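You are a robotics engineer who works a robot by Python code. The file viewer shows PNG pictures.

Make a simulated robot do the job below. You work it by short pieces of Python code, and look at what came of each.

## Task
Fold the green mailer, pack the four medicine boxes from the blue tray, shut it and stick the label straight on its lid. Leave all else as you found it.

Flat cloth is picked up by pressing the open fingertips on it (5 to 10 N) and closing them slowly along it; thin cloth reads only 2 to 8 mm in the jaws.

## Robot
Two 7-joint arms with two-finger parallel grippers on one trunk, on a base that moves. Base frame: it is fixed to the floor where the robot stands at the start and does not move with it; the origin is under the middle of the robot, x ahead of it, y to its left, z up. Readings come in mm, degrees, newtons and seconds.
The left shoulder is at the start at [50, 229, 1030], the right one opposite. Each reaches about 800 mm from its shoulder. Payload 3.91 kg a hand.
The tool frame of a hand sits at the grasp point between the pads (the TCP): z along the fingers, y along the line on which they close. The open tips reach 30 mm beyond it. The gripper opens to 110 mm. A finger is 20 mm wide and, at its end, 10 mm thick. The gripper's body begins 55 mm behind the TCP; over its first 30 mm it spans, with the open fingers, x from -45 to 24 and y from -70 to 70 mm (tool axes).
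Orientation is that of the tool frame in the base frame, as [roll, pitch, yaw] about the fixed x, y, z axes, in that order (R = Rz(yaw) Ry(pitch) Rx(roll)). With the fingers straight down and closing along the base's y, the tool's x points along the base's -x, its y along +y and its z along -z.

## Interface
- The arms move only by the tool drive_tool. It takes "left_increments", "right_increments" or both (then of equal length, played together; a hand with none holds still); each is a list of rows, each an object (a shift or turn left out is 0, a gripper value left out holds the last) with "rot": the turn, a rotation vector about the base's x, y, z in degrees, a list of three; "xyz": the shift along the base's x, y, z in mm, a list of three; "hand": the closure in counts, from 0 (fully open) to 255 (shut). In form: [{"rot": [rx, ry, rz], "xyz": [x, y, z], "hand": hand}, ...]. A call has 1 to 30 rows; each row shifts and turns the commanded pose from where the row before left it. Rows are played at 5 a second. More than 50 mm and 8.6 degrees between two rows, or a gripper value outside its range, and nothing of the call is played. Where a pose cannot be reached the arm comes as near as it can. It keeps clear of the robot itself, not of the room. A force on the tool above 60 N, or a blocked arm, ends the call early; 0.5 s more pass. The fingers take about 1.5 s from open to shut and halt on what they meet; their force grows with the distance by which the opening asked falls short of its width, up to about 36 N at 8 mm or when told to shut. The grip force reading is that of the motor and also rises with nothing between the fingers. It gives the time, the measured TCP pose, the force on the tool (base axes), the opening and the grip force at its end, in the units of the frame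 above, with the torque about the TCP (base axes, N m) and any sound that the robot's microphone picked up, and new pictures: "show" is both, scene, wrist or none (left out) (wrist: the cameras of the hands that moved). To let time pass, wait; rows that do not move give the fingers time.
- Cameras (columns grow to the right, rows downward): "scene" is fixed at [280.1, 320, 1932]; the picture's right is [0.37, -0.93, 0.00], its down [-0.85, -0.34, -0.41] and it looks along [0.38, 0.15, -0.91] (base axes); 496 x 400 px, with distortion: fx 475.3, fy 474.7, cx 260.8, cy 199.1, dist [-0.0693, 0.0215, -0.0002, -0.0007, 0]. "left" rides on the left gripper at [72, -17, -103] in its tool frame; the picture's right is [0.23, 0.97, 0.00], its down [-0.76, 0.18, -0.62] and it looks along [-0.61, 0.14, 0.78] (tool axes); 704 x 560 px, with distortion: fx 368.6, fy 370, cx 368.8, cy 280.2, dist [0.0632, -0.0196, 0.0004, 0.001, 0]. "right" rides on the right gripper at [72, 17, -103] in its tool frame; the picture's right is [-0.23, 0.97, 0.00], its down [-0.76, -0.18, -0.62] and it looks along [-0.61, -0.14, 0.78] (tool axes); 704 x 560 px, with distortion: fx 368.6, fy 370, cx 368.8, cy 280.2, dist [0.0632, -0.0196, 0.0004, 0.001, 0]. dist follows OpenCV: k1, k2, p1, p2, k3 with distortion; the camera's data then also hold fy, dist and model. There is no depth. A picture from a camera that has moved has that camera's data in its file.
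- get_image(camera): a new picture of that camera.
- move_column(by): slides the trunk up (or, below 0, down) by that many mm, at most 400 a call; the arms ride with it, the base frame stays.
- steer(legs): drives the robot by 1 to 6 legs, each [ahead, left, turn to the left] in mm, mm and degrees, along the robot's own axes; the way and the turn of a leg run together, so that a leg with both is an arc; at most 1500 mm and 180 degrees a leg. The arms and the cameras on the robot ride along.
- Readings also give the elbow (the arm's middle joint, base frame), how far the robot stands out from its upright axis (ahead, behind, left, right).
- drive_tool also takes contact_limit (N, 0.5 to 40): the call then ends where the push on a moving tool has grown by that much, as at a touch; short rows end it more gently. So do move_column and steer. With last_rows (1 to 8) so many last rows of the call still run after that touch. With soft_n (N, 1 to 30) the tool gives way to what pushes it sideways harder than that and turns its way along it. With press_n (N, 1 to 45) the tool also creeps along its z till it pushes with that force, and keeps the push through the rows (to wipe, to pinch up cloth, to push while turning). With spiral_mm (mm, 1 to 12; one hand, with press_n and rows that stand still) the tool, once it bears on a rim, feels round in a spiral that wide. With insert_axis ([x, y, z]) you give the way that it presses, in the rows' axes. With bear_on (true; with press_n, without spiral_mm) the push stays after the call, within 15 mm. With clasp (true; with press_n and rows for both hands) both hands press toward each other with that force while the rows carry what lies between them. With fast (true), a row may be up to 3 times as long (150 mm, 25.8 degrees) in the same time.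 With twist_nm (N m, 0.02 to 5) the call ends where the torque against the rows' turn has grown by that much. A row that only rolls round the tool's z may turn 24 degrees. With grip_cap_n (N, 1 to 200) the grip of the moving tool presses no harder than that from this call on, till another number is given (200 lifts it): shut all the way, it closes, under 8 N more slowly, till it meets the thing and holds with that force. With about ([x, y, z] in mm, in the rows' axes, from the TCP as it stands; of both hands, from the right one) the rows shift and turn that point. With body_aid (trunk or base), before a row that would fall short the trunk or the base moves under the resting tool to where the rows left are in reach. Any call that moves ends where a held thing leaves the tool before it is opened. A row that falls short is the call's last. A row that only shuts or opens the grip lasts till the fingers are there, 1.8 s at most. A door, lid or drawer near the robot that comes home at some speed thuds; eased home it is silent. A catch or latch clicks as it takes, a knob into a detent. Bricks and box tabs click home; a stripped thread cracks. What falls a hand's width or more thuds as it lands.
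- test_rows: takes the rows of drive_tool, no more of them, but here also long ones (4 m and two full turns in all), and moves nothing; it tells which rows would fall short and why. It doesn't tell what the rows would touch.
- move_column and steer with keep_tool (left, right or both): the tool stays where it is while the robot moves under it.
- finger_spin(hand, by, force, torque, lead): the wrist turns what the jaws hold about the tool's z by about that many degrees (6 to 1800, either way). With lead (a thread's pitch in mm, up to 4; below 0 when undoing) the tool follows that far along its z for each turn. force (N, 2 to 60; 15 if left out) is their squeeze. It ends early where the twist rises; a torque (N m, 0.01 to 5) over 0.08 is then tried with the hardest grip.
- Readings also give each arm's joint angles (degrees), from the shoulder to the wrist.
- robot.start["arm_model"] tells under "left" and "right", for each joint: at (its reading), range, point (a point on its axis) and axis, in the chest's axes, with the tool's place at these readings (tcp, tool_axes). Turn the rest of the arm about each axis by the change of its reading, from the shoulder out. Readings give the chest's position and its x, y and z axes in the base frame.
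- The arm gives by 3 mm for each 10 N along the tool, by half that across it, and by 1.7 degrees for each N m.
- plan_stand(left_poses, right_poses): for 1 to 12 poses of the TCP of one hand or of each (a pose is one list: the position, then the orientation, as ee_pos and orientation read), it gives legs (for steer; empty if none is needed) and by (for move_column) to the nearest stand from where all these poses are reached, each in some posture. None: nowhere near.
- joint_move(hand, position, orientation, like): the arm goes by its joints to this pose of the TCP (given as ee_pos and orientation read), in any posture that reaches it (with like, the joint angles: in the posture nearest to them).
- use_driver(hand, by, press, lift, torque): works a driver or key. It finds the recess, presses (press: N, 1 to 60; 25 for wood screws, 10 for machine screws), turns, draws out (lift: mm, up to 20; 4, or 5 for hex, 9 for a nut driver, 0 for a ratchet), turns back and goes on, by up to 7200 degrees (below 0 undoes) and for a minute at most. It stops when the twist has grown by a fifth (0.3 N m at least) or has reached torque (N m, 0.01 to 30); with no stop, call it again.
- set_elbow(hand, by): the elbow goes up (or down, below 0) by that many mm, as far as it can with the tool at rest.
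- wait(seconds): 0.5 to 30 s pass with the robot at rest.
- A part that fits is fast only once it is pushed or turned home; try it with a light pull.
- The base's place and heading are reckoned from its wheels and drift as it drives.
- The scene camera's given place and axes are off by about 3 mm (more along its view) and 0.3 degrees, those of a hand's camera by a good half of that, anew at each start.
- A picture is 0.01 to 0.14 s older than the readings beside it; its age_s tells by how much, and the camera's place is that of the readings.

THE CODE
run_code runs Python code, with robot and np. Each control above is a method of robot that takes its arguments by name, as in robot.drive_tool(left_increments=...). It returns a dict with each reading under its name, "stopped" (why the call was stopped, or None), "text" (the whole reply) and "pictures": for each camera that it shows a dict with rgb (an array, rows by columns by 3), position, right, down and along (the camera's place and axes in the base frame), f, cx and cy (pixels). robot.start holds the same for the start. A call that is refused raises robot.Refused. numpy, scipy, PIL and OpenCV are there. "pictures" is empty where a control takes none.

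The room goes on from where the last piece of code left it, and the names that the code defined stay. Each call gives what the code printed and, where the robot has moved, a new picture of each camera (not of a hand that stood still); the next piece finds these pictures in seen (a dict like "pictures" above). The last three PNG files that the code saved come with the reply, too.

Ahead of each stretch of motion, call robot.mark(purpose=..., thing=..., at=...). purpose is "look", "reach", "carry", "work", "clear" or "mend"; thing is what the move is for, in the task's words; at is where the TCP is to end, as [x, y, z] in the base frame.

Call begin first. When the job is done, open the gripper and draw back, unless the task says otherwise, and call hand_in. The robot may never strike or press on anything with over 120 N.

Request:
begin()

```text
The code runs in /workdir/runs/start0.
time_s: 0.0
left_ee_pos: [378.7, 312.5, 991.8]
left_orientation: [-180.0, 0.0, 180.0]
left_wrist_force: [0.2, -0.2, -0.6]
left_ft_torque: [0.03, 0.0, 0.0]
left_opening: 110.0
left_gripper_force: 0.1
left_joint angles: [94.8, 66.2, -66.0, 112.7, 103.8, -115.2, 50.0]
left_elbow: [189.7, 509.0, 1051.0]
right_ee_pos: [401.6, -110.5, 957.7]
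right_orientation: [-179.9, 0.0, -180.0]
right_wrist_force: [1.1, -0.2, 0.1]
right_ft_torque: [0.0, -0.02, 0.0]
right_opening: 110.0
right_gripper_force: 0.1
right_joint angles: [94.7, 33.7, -73.5, 108.4, -79.9, 106.8, -103.2]
right_elbow: [317.5, -383.2, 1057.4]
trunk travel left (down, up): [-250.0, 253.0]
robot x, y, heading: [0.2, -2.7, 0.1]
stands out: [447.0, 295.0, 574.0, 450.0]
chest position: [-0.5, 0.1, 1030.0]
chest axes: [[1.0, 0.0, 0.0], [0.0, 1.0, 0.0], [0.0, 0.0, 1.0]]
at 0 s; pictures: scene, right, left
```

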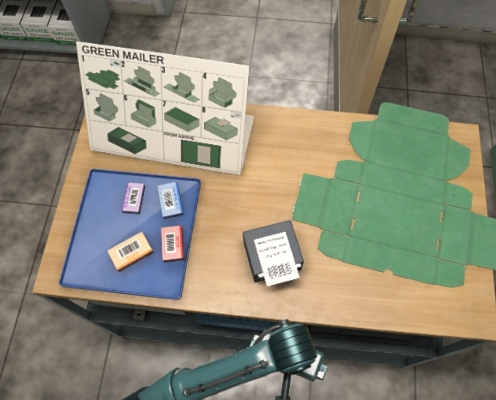

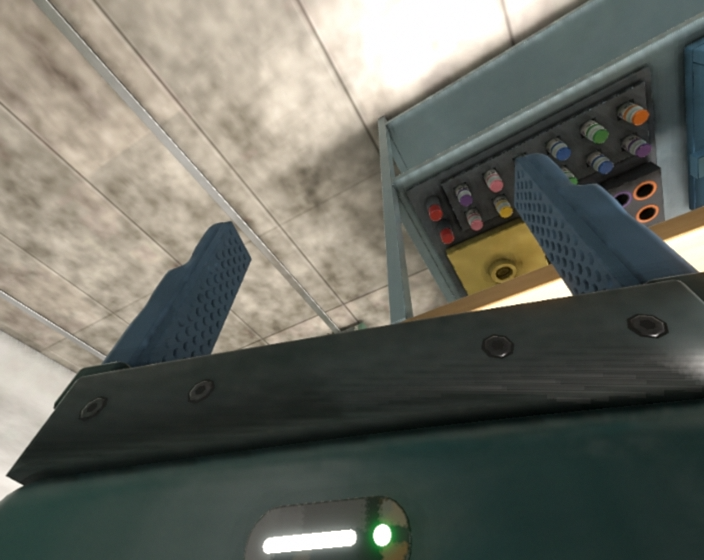

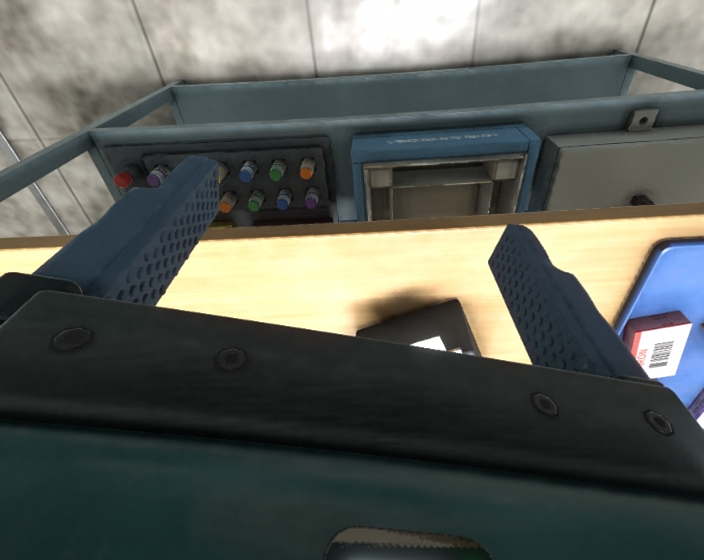

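```python
from PIL import Image
import cv2
s=robot.start
print(s.keys())
print(s['pictures'].keys())
p=s['pictures']['scene']
print({k:v for k,v in p.items() if k!='rgb'})
im=Image.fromarray(p['rgb'])
im.resize((1488,1200),Image.LANCZOS).save('scene0.png')
im.crop((70,35,260,180)).resize((1520,1160),Image.LANCZOS).save('card.png')
im.crop((280,90,496,300)).resize((1296,1260),Image.LANCZOS).save('mailer.png')
print(s['arm_model'])
print([m for m in dir(robot) if not m.startswith('_')])
```

```text
dict_keys(['stopped', 'text', 'time_s', 'left_ee_pos', 'left_orientation', 'left_wrist_force', 'left_ft_torque', 'left_opening', 'left_gripper_force', 'left_joint angles', 'left_elbow', 'right_ee_pos', 'right_orientation', 'right_wrist_force', 'right_ft_torque', 'right_opening', 'right_gripper_force', 'right_joint angles', 'right_elbow', 'trunk travel left (down, up)', 'robot x, y, heading', 'stands out', 'chest position', 'chest axes', 'pictures', 'arm_model'])
dict_keys(['scene', 'right', 'left'])
{'position': array([ 280.1,  320. , 1932. ]), 'right': array([ 0.3728, -0.9279,  0.    ]), 'down': array([-0.8457, -0.3397, -0.4115]), 'along': array([ 0.3818,  0.1534, -0.9114]), 'f': 475.3, 'cx': 260.8, 'cy': 199.1, 'fy': 474.7, 'dist': array([-0.0693,  0.0215, -0.0002, -0.0007,  0.    ]), 'model': 'radial', 'age_s': 0.081}
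{'left': {'at': [94.84, 66.24, -66.04, 112.74, 103.75, -115.17, 50.0], 'range': [[-66.0, 170.0], [-23.0, 147.0], [-147.0, 147.0], [2.0, 144.0], [-164.0, 164.0], [-115.0, 115.0], [-172.0, 172.0]], 'point': [[50.0, 164.6, 0.0], [50.0, 229.0, 0.0], [87.3, 314.1, 3.2], [190.4, 505.4, 20.0], [259.9, 452.8, 65.2], [378.6, 311.4, 151.9], [378.5, 311.4, 96.9]], 'axis': [[0.0, -1.0, 0.0], [-0.0843, 0.0, 0.9964], [-0.4014, -0.9153, -0.034], [0.4475, -0.1636, -0.8792], [-0.5818, 0.6933, -0.4252], [-0.7661, -0.6428, 0.0001], [0.0001, 0.0, 1.0]], 'slides': [False, False, False, False, False, False, False], 'tcp': [378.5, 311.4, -38.1], 'tool_axes': [[-1.0, 0.0, 0.0001], [0.0, 1.0, 0.0], [-0.0001, 0.0, -1.0]]}, 'right': {'at': [94.73, 33.67, -73.46, 108.41, -79.87, 106.83, -103.16], 'range': [[-66.0, 170.0], [-23.0, 147.0], [-147.0, 147.0], [2.0, 144.0], [-164.0, 164.0], [-115.0, 115.0], [-172.0, 172.0]], 'point': [[50.0, -164.6, 0.0], [50.0, -229.0, 0.0], [127.1, -280.6, 6.4], [317.2, -384.9, 27.8], [357.1, -300.9, 59.0], [401.7, -110.8, 118.0], [401.7, -110.8, 63.0]], 'axis': [[0.0, -1.0, 0.0], [0.0825, 0.0, -0.9966], [0.8294, -0.5544, 0.0687], [-0.2364, -0.237, 0.9423], [0.2184, 0.932, 0.2892], [-0.9736, 0.2282, -0.0003], [0.0002, -0.0004, -1.0]], 'slides': [False, False, False, False, False, False, False], 'tcp': [401.7, -110.9, -72.0], 'tool_axes': [[-1.0, 0.0005, -0.0002], [0.0005, 1.0, -0.0004], [0.0002, -0.0004, -1.0]]}}
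['Refused', 'start']
at 0 s; pictures: scene0.png, card.png, mailer.png
```

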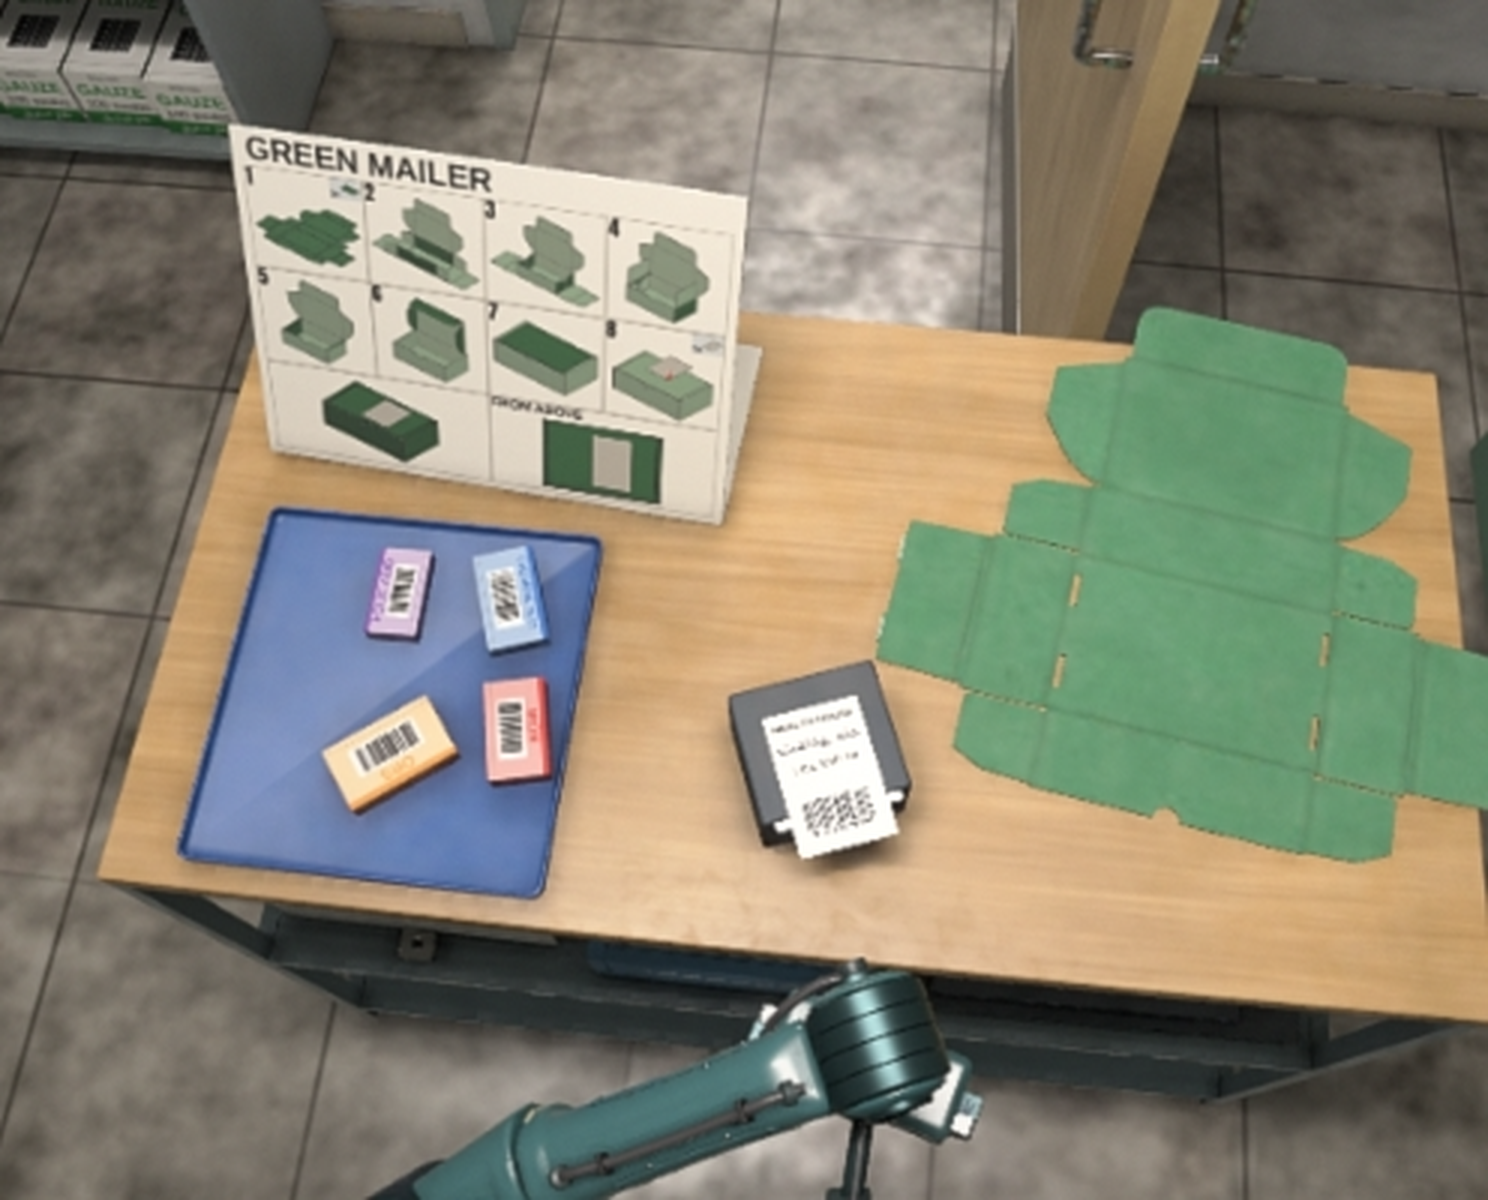

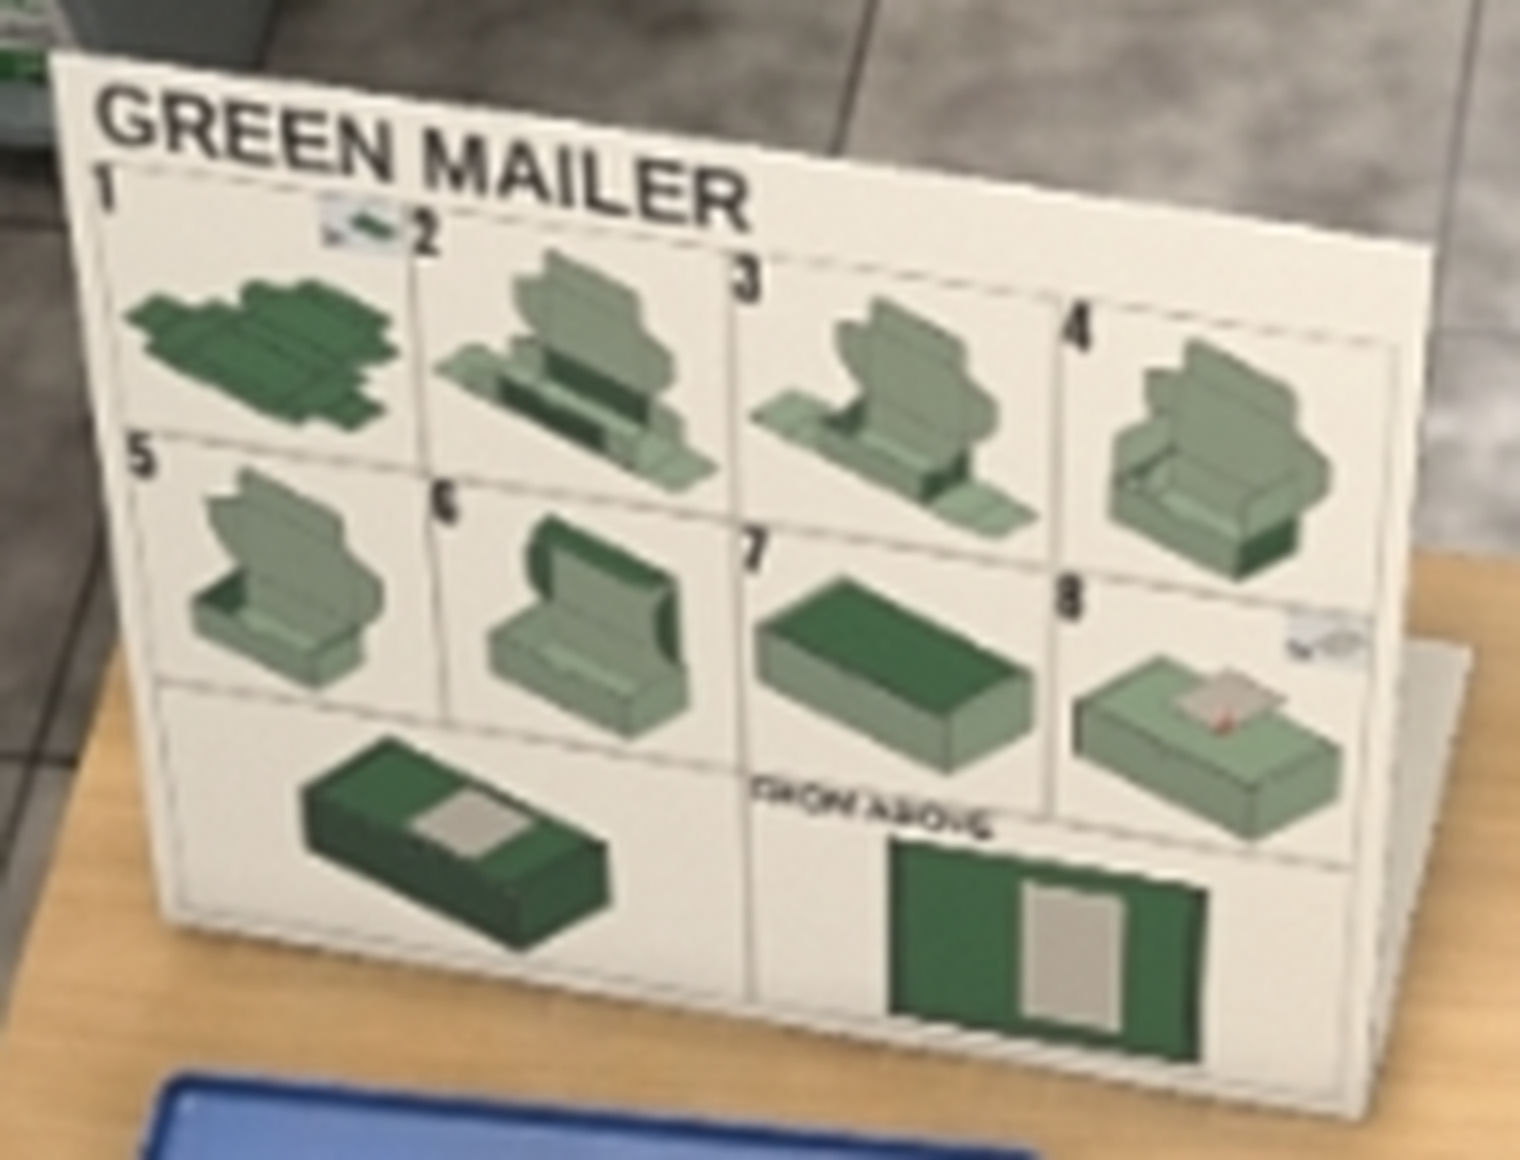

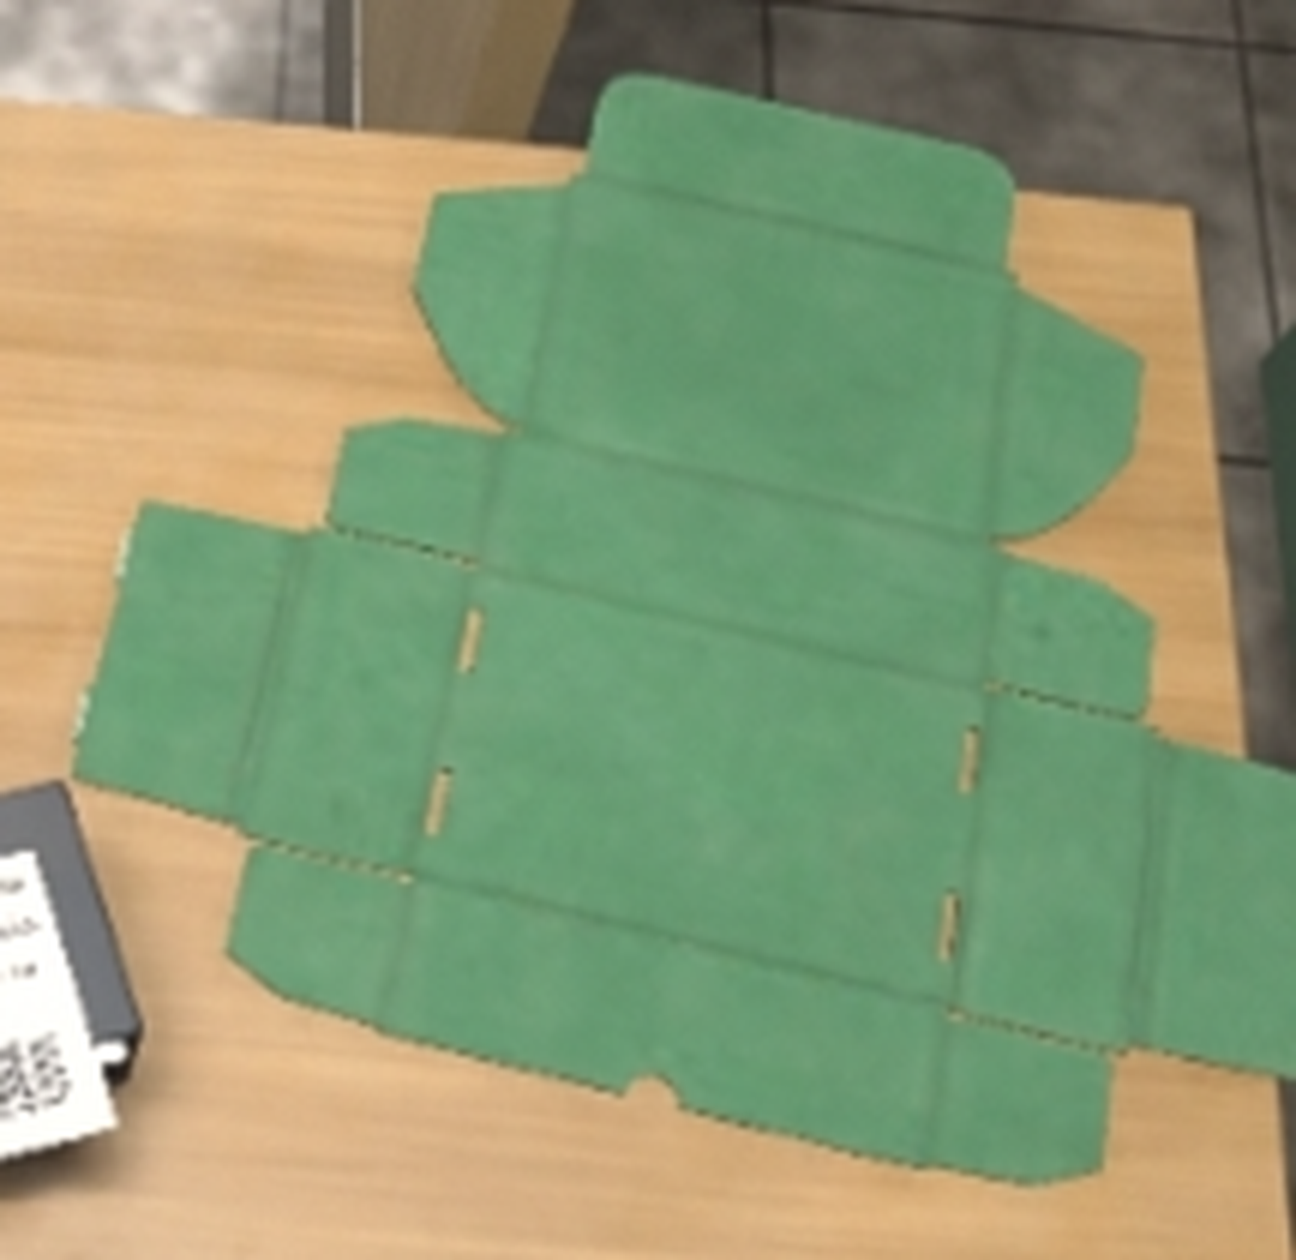

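```python
import numpy as np, cv2
from scipy.spatial.transform import Rotation as Rot
np.set_printoptions(precision=2,suppress=True,linewidth=160)
def Kof(p): return np.array([[p['f'],0,p['cx']],[0,p.get('fy',p['f']),p['cy']],[0,0,1.]])
def Rof(p):
    R=np.array([p['right'],p['down'],p['along']],float)
    u,_,vt=np.linalg.svd(R); return u@vt
def ray(p,uv):
    uv=np.array(uv,float).reshape(-1,1,2)
    n=cv2.undistortPointsIter(uv,Kof(p),np.array(p['dist'],float),None,None,(3,100,1e-9)).reshape(-1,2)
    d=np.c_[n,np.ones(len(n))]@Rof(p)
    return d/np.linalg.norm(d,axis=1,keepdims=True)
def onz(p,uv,z):
    d=ray(p,uv); o=np.array(p['position'],float)
    r=o+d*((z-o[2])/d[:,2])[:,None]
    return r[0] if np.array(uv).ndim==1 else r
def proj(p,X):
    X=np.array(X,float); one=X.ndim==1
    Xc=(X.reshape(-1,3)-np.array(p['position']))@Rof(p).T
    uv,_=cv2.projectPoints(Xc,np.zeros(3),np.zeros(3),Kof(p),np.array(p['dist'],float))
    uv=uv.reshape(-1,2)
    return uv[0] if one else uv
def tri(obs):
    A=np.zeros((3,3));b=np.zeros(3)
    for p,uv in obs:
        d=ray(p,uv)[0];M=np.eye(3)-np.outer(d,d);A+=M;b+=M@np.array(p['position'])
    X=np.linalg.solve(A,b)
    res=[np.linalg.norm(np.cross(ray(p,uv)[0],X-np.array(p['position']))) for p,uv in obs]
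    return X,np.array(res)
def crop(p,box,k,name,grid=0):
    im=Image.fromarray(p['rgb'] if isinstance(p,dict) else p).crop(box)
    im=im.resize((int(im.width*k),int(im.height*k)),Image.BICUBIC)
    a=np.array(im)
    if grid:
        for x in range((box[0]//grid+1)*grid,box[2],grid):
            X=int((x+0.5-box[0])*k); cv2.line(a,(X,0),(X,12),(255,0,0),1); cv2.putText(a,str(x),(X-12,24),0,0.4,(255,0,0),1)
            for y in range((box[1]//grid+1)*grid,box[3],grid):
                Y=int((y+0.5-box[1])*k); cv2.circle(a,(X,Y),1,(255,0,0),-1)
        for y in range((box[1]//grid+1)*grid,box[3],grid):
            Y=int((y+0.5-box[1])*k); cv2.line(a,(0,Y),(12,Y),(255,0,0),1); cv2.putText(a,str(y),(14,Y+4),0,0.4,(255,0,0),1)
    Image.fromarray(a).save(name)
S0=s['pictures']['scene'];L0=s['pictures']['left'];R0=s['pictures']['right']
# average several scene frames
fr=[S0['rgb'].astype(float)]
for i in range(7):
    r=robot.get_image(camera='scene'); fr.append(r['pictures']['scene']['rgb'].astype(float))
S0a=dict(S0); S0a['rgb']=np.mean(fr,0).round().astype(np.uint8)
crop(L0,(560,190,704,430),5,'a.png',20)
crop(S0a,(90,160,320,320),6,'b.png',10)
crop(L0,(330,280,500,380),6,'c.png',10)
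```

```text
at 0 s; pictures: a.png, b.png, c.png
```

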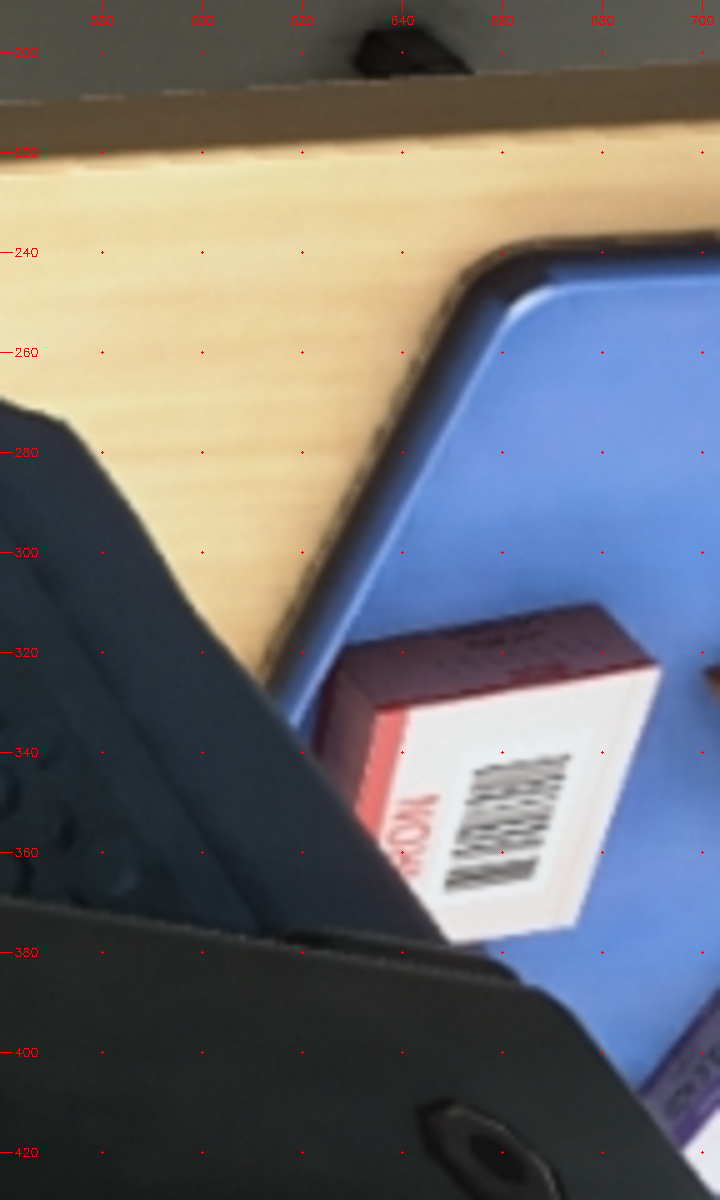

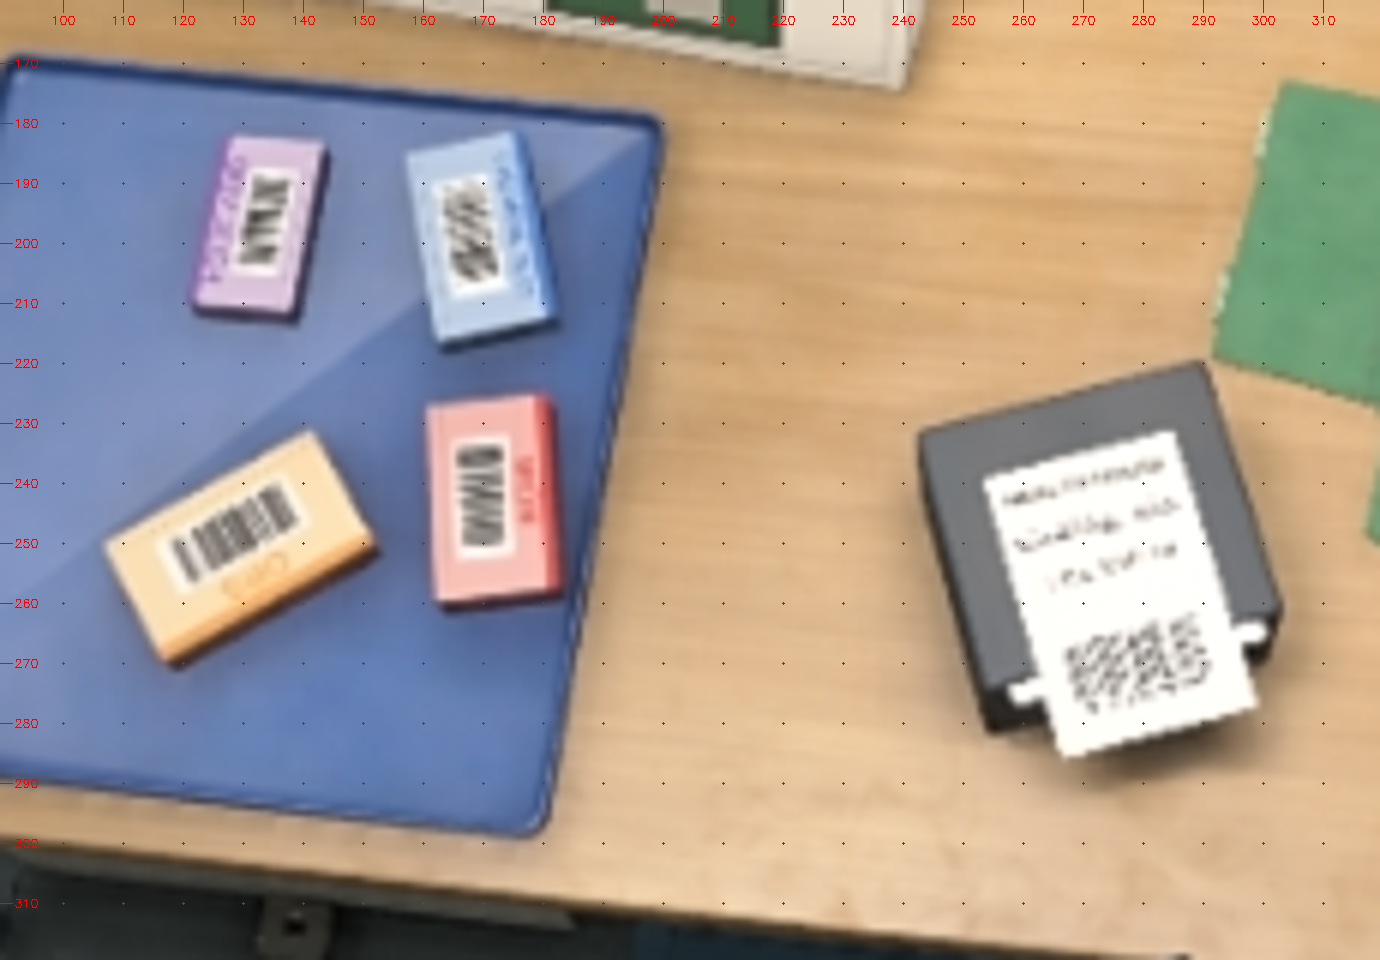

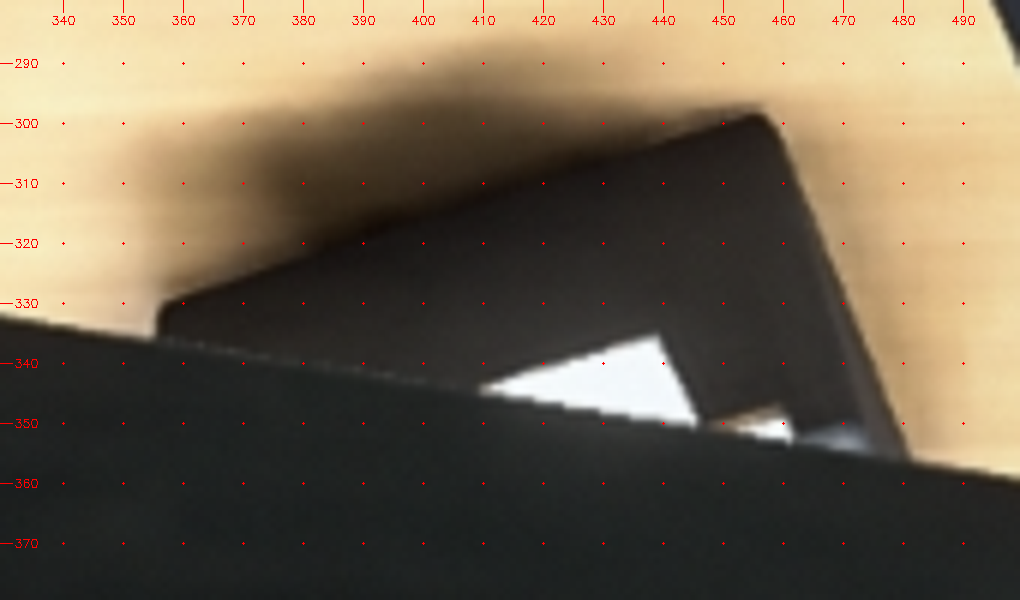

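```python
print('red near-left top',tri([(S0,(162.3,259.5)),(L0,(692,322.5))]))
print('red near-right top',tri([(S0,(182.8,258)),(L0,(635,331.5))]))
print('red far-left top',tri([(S0,(160.3,227)),(L0,(675,374.5))]))
print('printer bottom near-left',tri([(S0,(253.5,282)),(L0,(457,298))]))
print('printer bottom near-right',tri([(S0,(300.5,269.5)),(L0,(356,330))]))
print('label corner',tri([(S0,(266.5,286)),(L0,(439.3,335))]))
print('printer top near-left',tri([(S0,(253,273.5)),(L0,(472,350))]))
for z in (700,720,740,760,780,800):
    a=onz(S0,[(34,292),(490,340)],z); b=onz(L0,[(560,223),(700,214),(20,249)],z)
    n=np.array([a[1,1]-a[0,1],-(a[1,0]-a[0,0])]);n/=np.linalg.norm(n)
    print(z,a[:,:2].ravel(),(b[:,:2]-a[0,:2])@n)
```

```text
red near-left top (array([502.19, 670.23, 823.  ]), array([4.04, 4.04]))
red near-right top (array([525.33, 625.42, 823.24]), array([3.13, 3.13]))
red far-left top (array([576.8 , 713.11, 822.86]), array([3.56, 3.56]))
printer bottom near-left (array([542.61, 445.82, 797.08]), array([1.17, 1.17]))
printer bottom near-right (array([615.21, 350.3 , 797.04]), array([0.9, 0.9]))
label corner (array([527.1 , 407.35, 873.1 ]), array([1.91, 1.91]))
printer top near-left (array([544.25, 446.83, 867.55]), array([1.33, 1.33]))
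700 [ 320.52  984.71  647.48 -164.18] [-37.3  -34.29 -43.85]
720 [ 319.86  973.92  641.51 -156.32] [-28.82 -25.96 -35.04]
740 [ 319.2   963.13  635.55 -148.46] [-20.33 -17.62 -26.22]
760 [ 318.55  952.33  629.59 -140.6 ] [-11.84  -9.29 -17.4 ]
780 [ 317.89  941.54  623.62 -132.74] [-3.36 -0.95 -8.58]
800 [ 317.24  930.75  617.66 -124.88] [5.13 7.38 0.23]
at 0 s; pictures: none, as the robot has not moved
```

```python
ZT=795.
def topview(p,z,o,ex,ey,xr,yr,k,name=None,grid=50):
    # image up = ex, image left = ey
    xs=np.arange(xr[1],xr[0],-1/k); ys=np.arange(yr[1],yr[0],-1/k)
    X,Y=np.meshgrid(xs,ys,indexing='ij')
    P=np.array([o[0],o[1],z])+X[...,None]*np.array([ex[0],ex[1],0])+Y[...,None]*np.array([ey[0],ey[1],0])
    Xc=(P.reshape(-1,3)-np.array(p['position']))@Rof(p).T
    x=Xc[:,0]/Xc[:,2];y=Xc[:,1]/Xc[:,2];r2=x*x+y*y;d=p['dist']
    f=1+d[0]*r2+d[1]*r2*r2
    u=p['f']*(x*f+2*d[2]*x*y+d[3]*(r2+2*x*x))+p['cx'];v=p['fy']*(y*f+d[2]*(r2+2*y*y)+2*d[3]*x*y)+p['cy']
    bad=(Xc[:,2]<1)|(r2>2.2);u[bad]=-10;v[bad]=-10
    a=cv2.remap(np.ascontiguousarray(p['rgb']),u.reshape(X.shape).astype(np.float32),v.reshape(X.shape).astype(np.float32),cv2.INTER_CUBIC)
    if grid:
        for gx in np.arange(np.ceil(xr[0]/grid)*grid,xr[1],grid):
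            r=int(round((xr[1]-gx)*k)); cv2.putText(a,str(int(gx)),(2,r+4),0,0.4,(255,0,0),1)
            for gy in np.arange(np.ceil(yr[0]/grid)*grid,yr[1],grid):
                c=int(round((yr[1]-gy)*k)); cv2.drawMarker(a,(c,r),(255,0,0),cv2.MARKER_CROSS,5,1)
        for gy in np.arange(np.ceil(yr[0]/grid)*grid,yr[1],grid):
            c=int(round((yr[1]-gy)*k)); cv2.putText(a,str(int(gy)),(c-12,12),0,0.4,(255,0,0),1)
    if name: Image.fromarray(a).save(name)
    return a
topview(S0a,ZT,(0,0),(1,0),(0,1),(200,1400),(-300,1100),1,'a.png',100)
c=onz(S0a,[(280+478/6-.5,90+565/6-.5),(280+985/6-.5,90+685/6-.5),(280+950/6-.5,90+1005/6-.5),(280+412/6-.5,90+875/6-.5)],ZT+2)
print(c, c.mean(0), np.linalg.norm(np.diff(np.r_[c,c[:1]],axis=0),axis=1))
d=(c[0]-c[1]+c[3]-c[2]);print(np.degrees(np.arctan2(d[1],d[0]))-90)
d=(c[0]-c[3]+c[1]-c[2]);print(np.degrees(np.arctan2(d[1],d[0])))
th=np.arctan2(d[1],d[0])
topview(S0a,ZT+2,c.mean(0),(np.cos(th),np.sin(th)),(-np.sin(th),np.cos(th)),(-200,400),(-320,320),2.2,'b.png',50);
```

```text
[[895.41 284.34 797.  ]
 [923.05  58.62 797.  ]
 [773.1   39.2  797.  ]
 [744.5  267.38 797.  ]] [834.01 162.38 797.  ] [227.41 151.2  229.97 151.85]
7.062511226122112
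6.893030612634089
at 0 s; pictures: a.png, b.png
```

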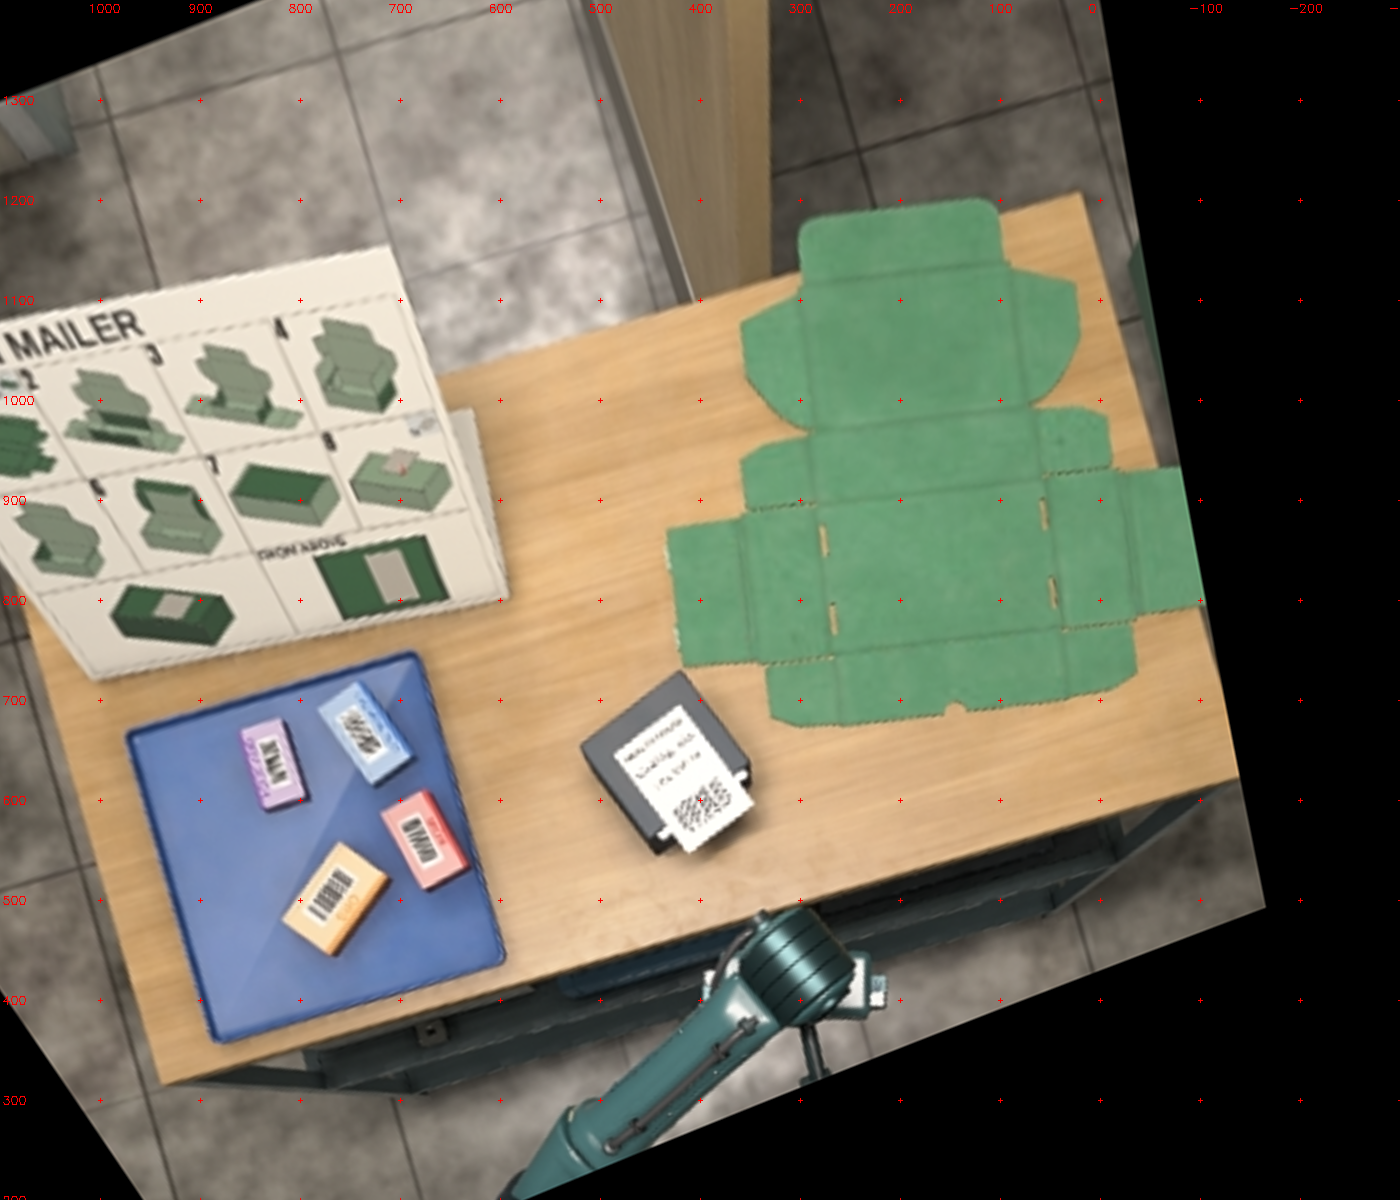

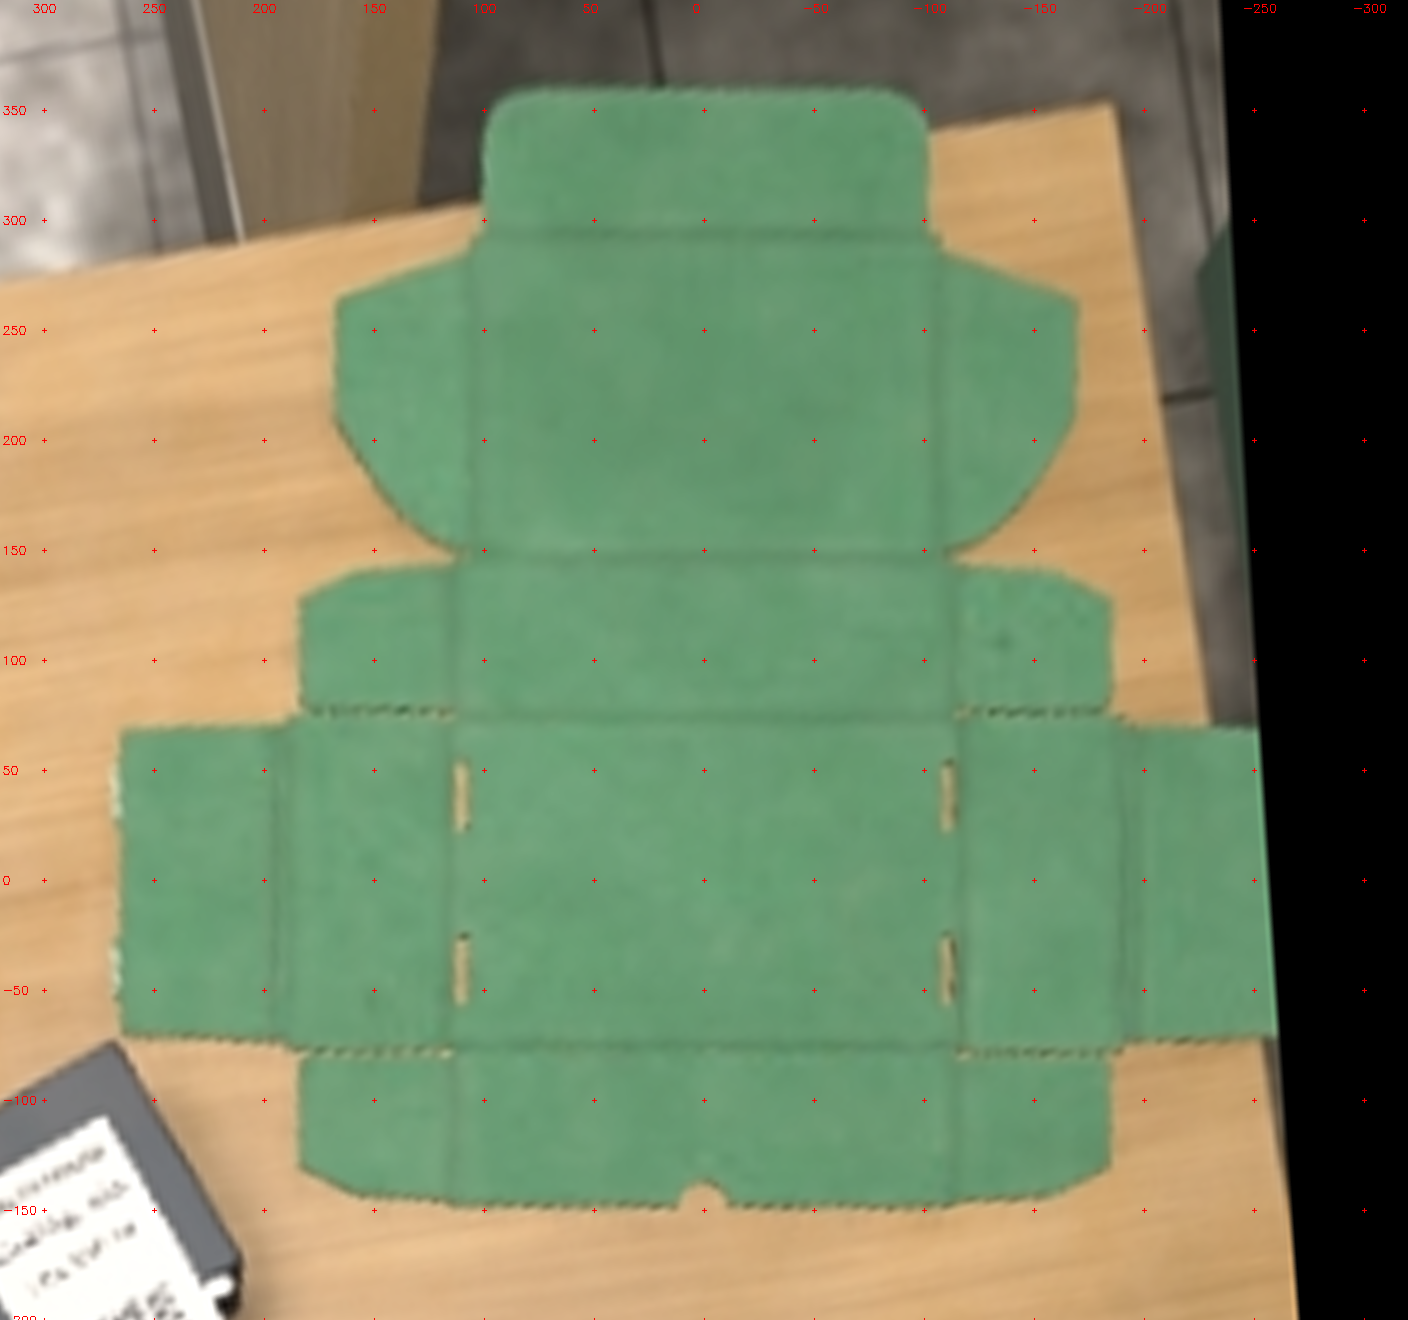

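```python
for nm,p in (('L',L0),('R',R0)):
    print(nm,p['position'],onz(p,[(0,0),(352,0),(703,0)],0)[:,:2].ravel(),onz(p,[(0,0),(352,0),(703,0)],300)[:,:2].ravel())
tc=onz(S0a,[(33.5,292),(478.5,124.5),(495,340.3),(250,104.5),(486,230)],ZT);print(tc)
d=tc[0]-tc[2];thT=np.arctan2(d[1],d[0])-np.pi/2;print(np.degrees(thT))
EA=np.array([np.cos(thT),np.sin(thT),0]);EB=np.array([-np.sin(thT),np.cos(thT),0]);EZ=np.array([0,0,1.])
print(tc@EA,tc@EB)
# lower frame: feet on the floor and shelves
print('foot R',tri([(L0,(172,84)),(R0,(382,121))]), 'shelf R',tri([(L0,(90,130)),(R0,(398,182))]))
for X in (tri([(L0,(172,84)),(R0,(382,121))])[0],tri([(L0,(90,130)),(R0,(398,182))])[0]): print(X@EA,X@EB,X[2])
crop(L0,(440,200,680,400),5,'a.png',20)
crop(S0a,(200,300,360,400),8,'b.png',10)
crop(R0,(60,100,704,400),2,'c.png',20)
```

```text
L [ 307.1  294.5 1096.2] [ 551.6  -521.58  357.57  265.6   184.37 1054.01] [ 484.68 -298.24  343.76  273.51  217.96  846.15]
R [ 329.5  -94.5 1061.8] [ 189.8  -910.76  359.43 -142.86  547.2   615.14] [ 229.27 -680.13  350.98 -129.2   485.69  414.64]
[[ 316.92  934.61  795.  ]
 [1208.39   18.21  795.  ]
 [ 622.78 -138.3   795.  ]
 [1023.74  652.39  795.  ]
 [ 892.27  -62.75  795.  ]]
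15.9117480667857
[ 561.   1167.08  561.   1163.38  840.88] [ 811.92 -313.78 -303.74  346.73 -304.97]
foot R (array([ 607.56, -125.62,   80.09]), array([5.86, 5.86])) shelf R (array([ 603.13, -107.17,  453.08]), array([1.41, 1.41]))
549.8440852360603 -287.3711142434056 80.08522564981729
550.6430818180527 -268.4157748392241 453.08489956104415
at 0 s; pictures: a.png, b.png, c.png
```

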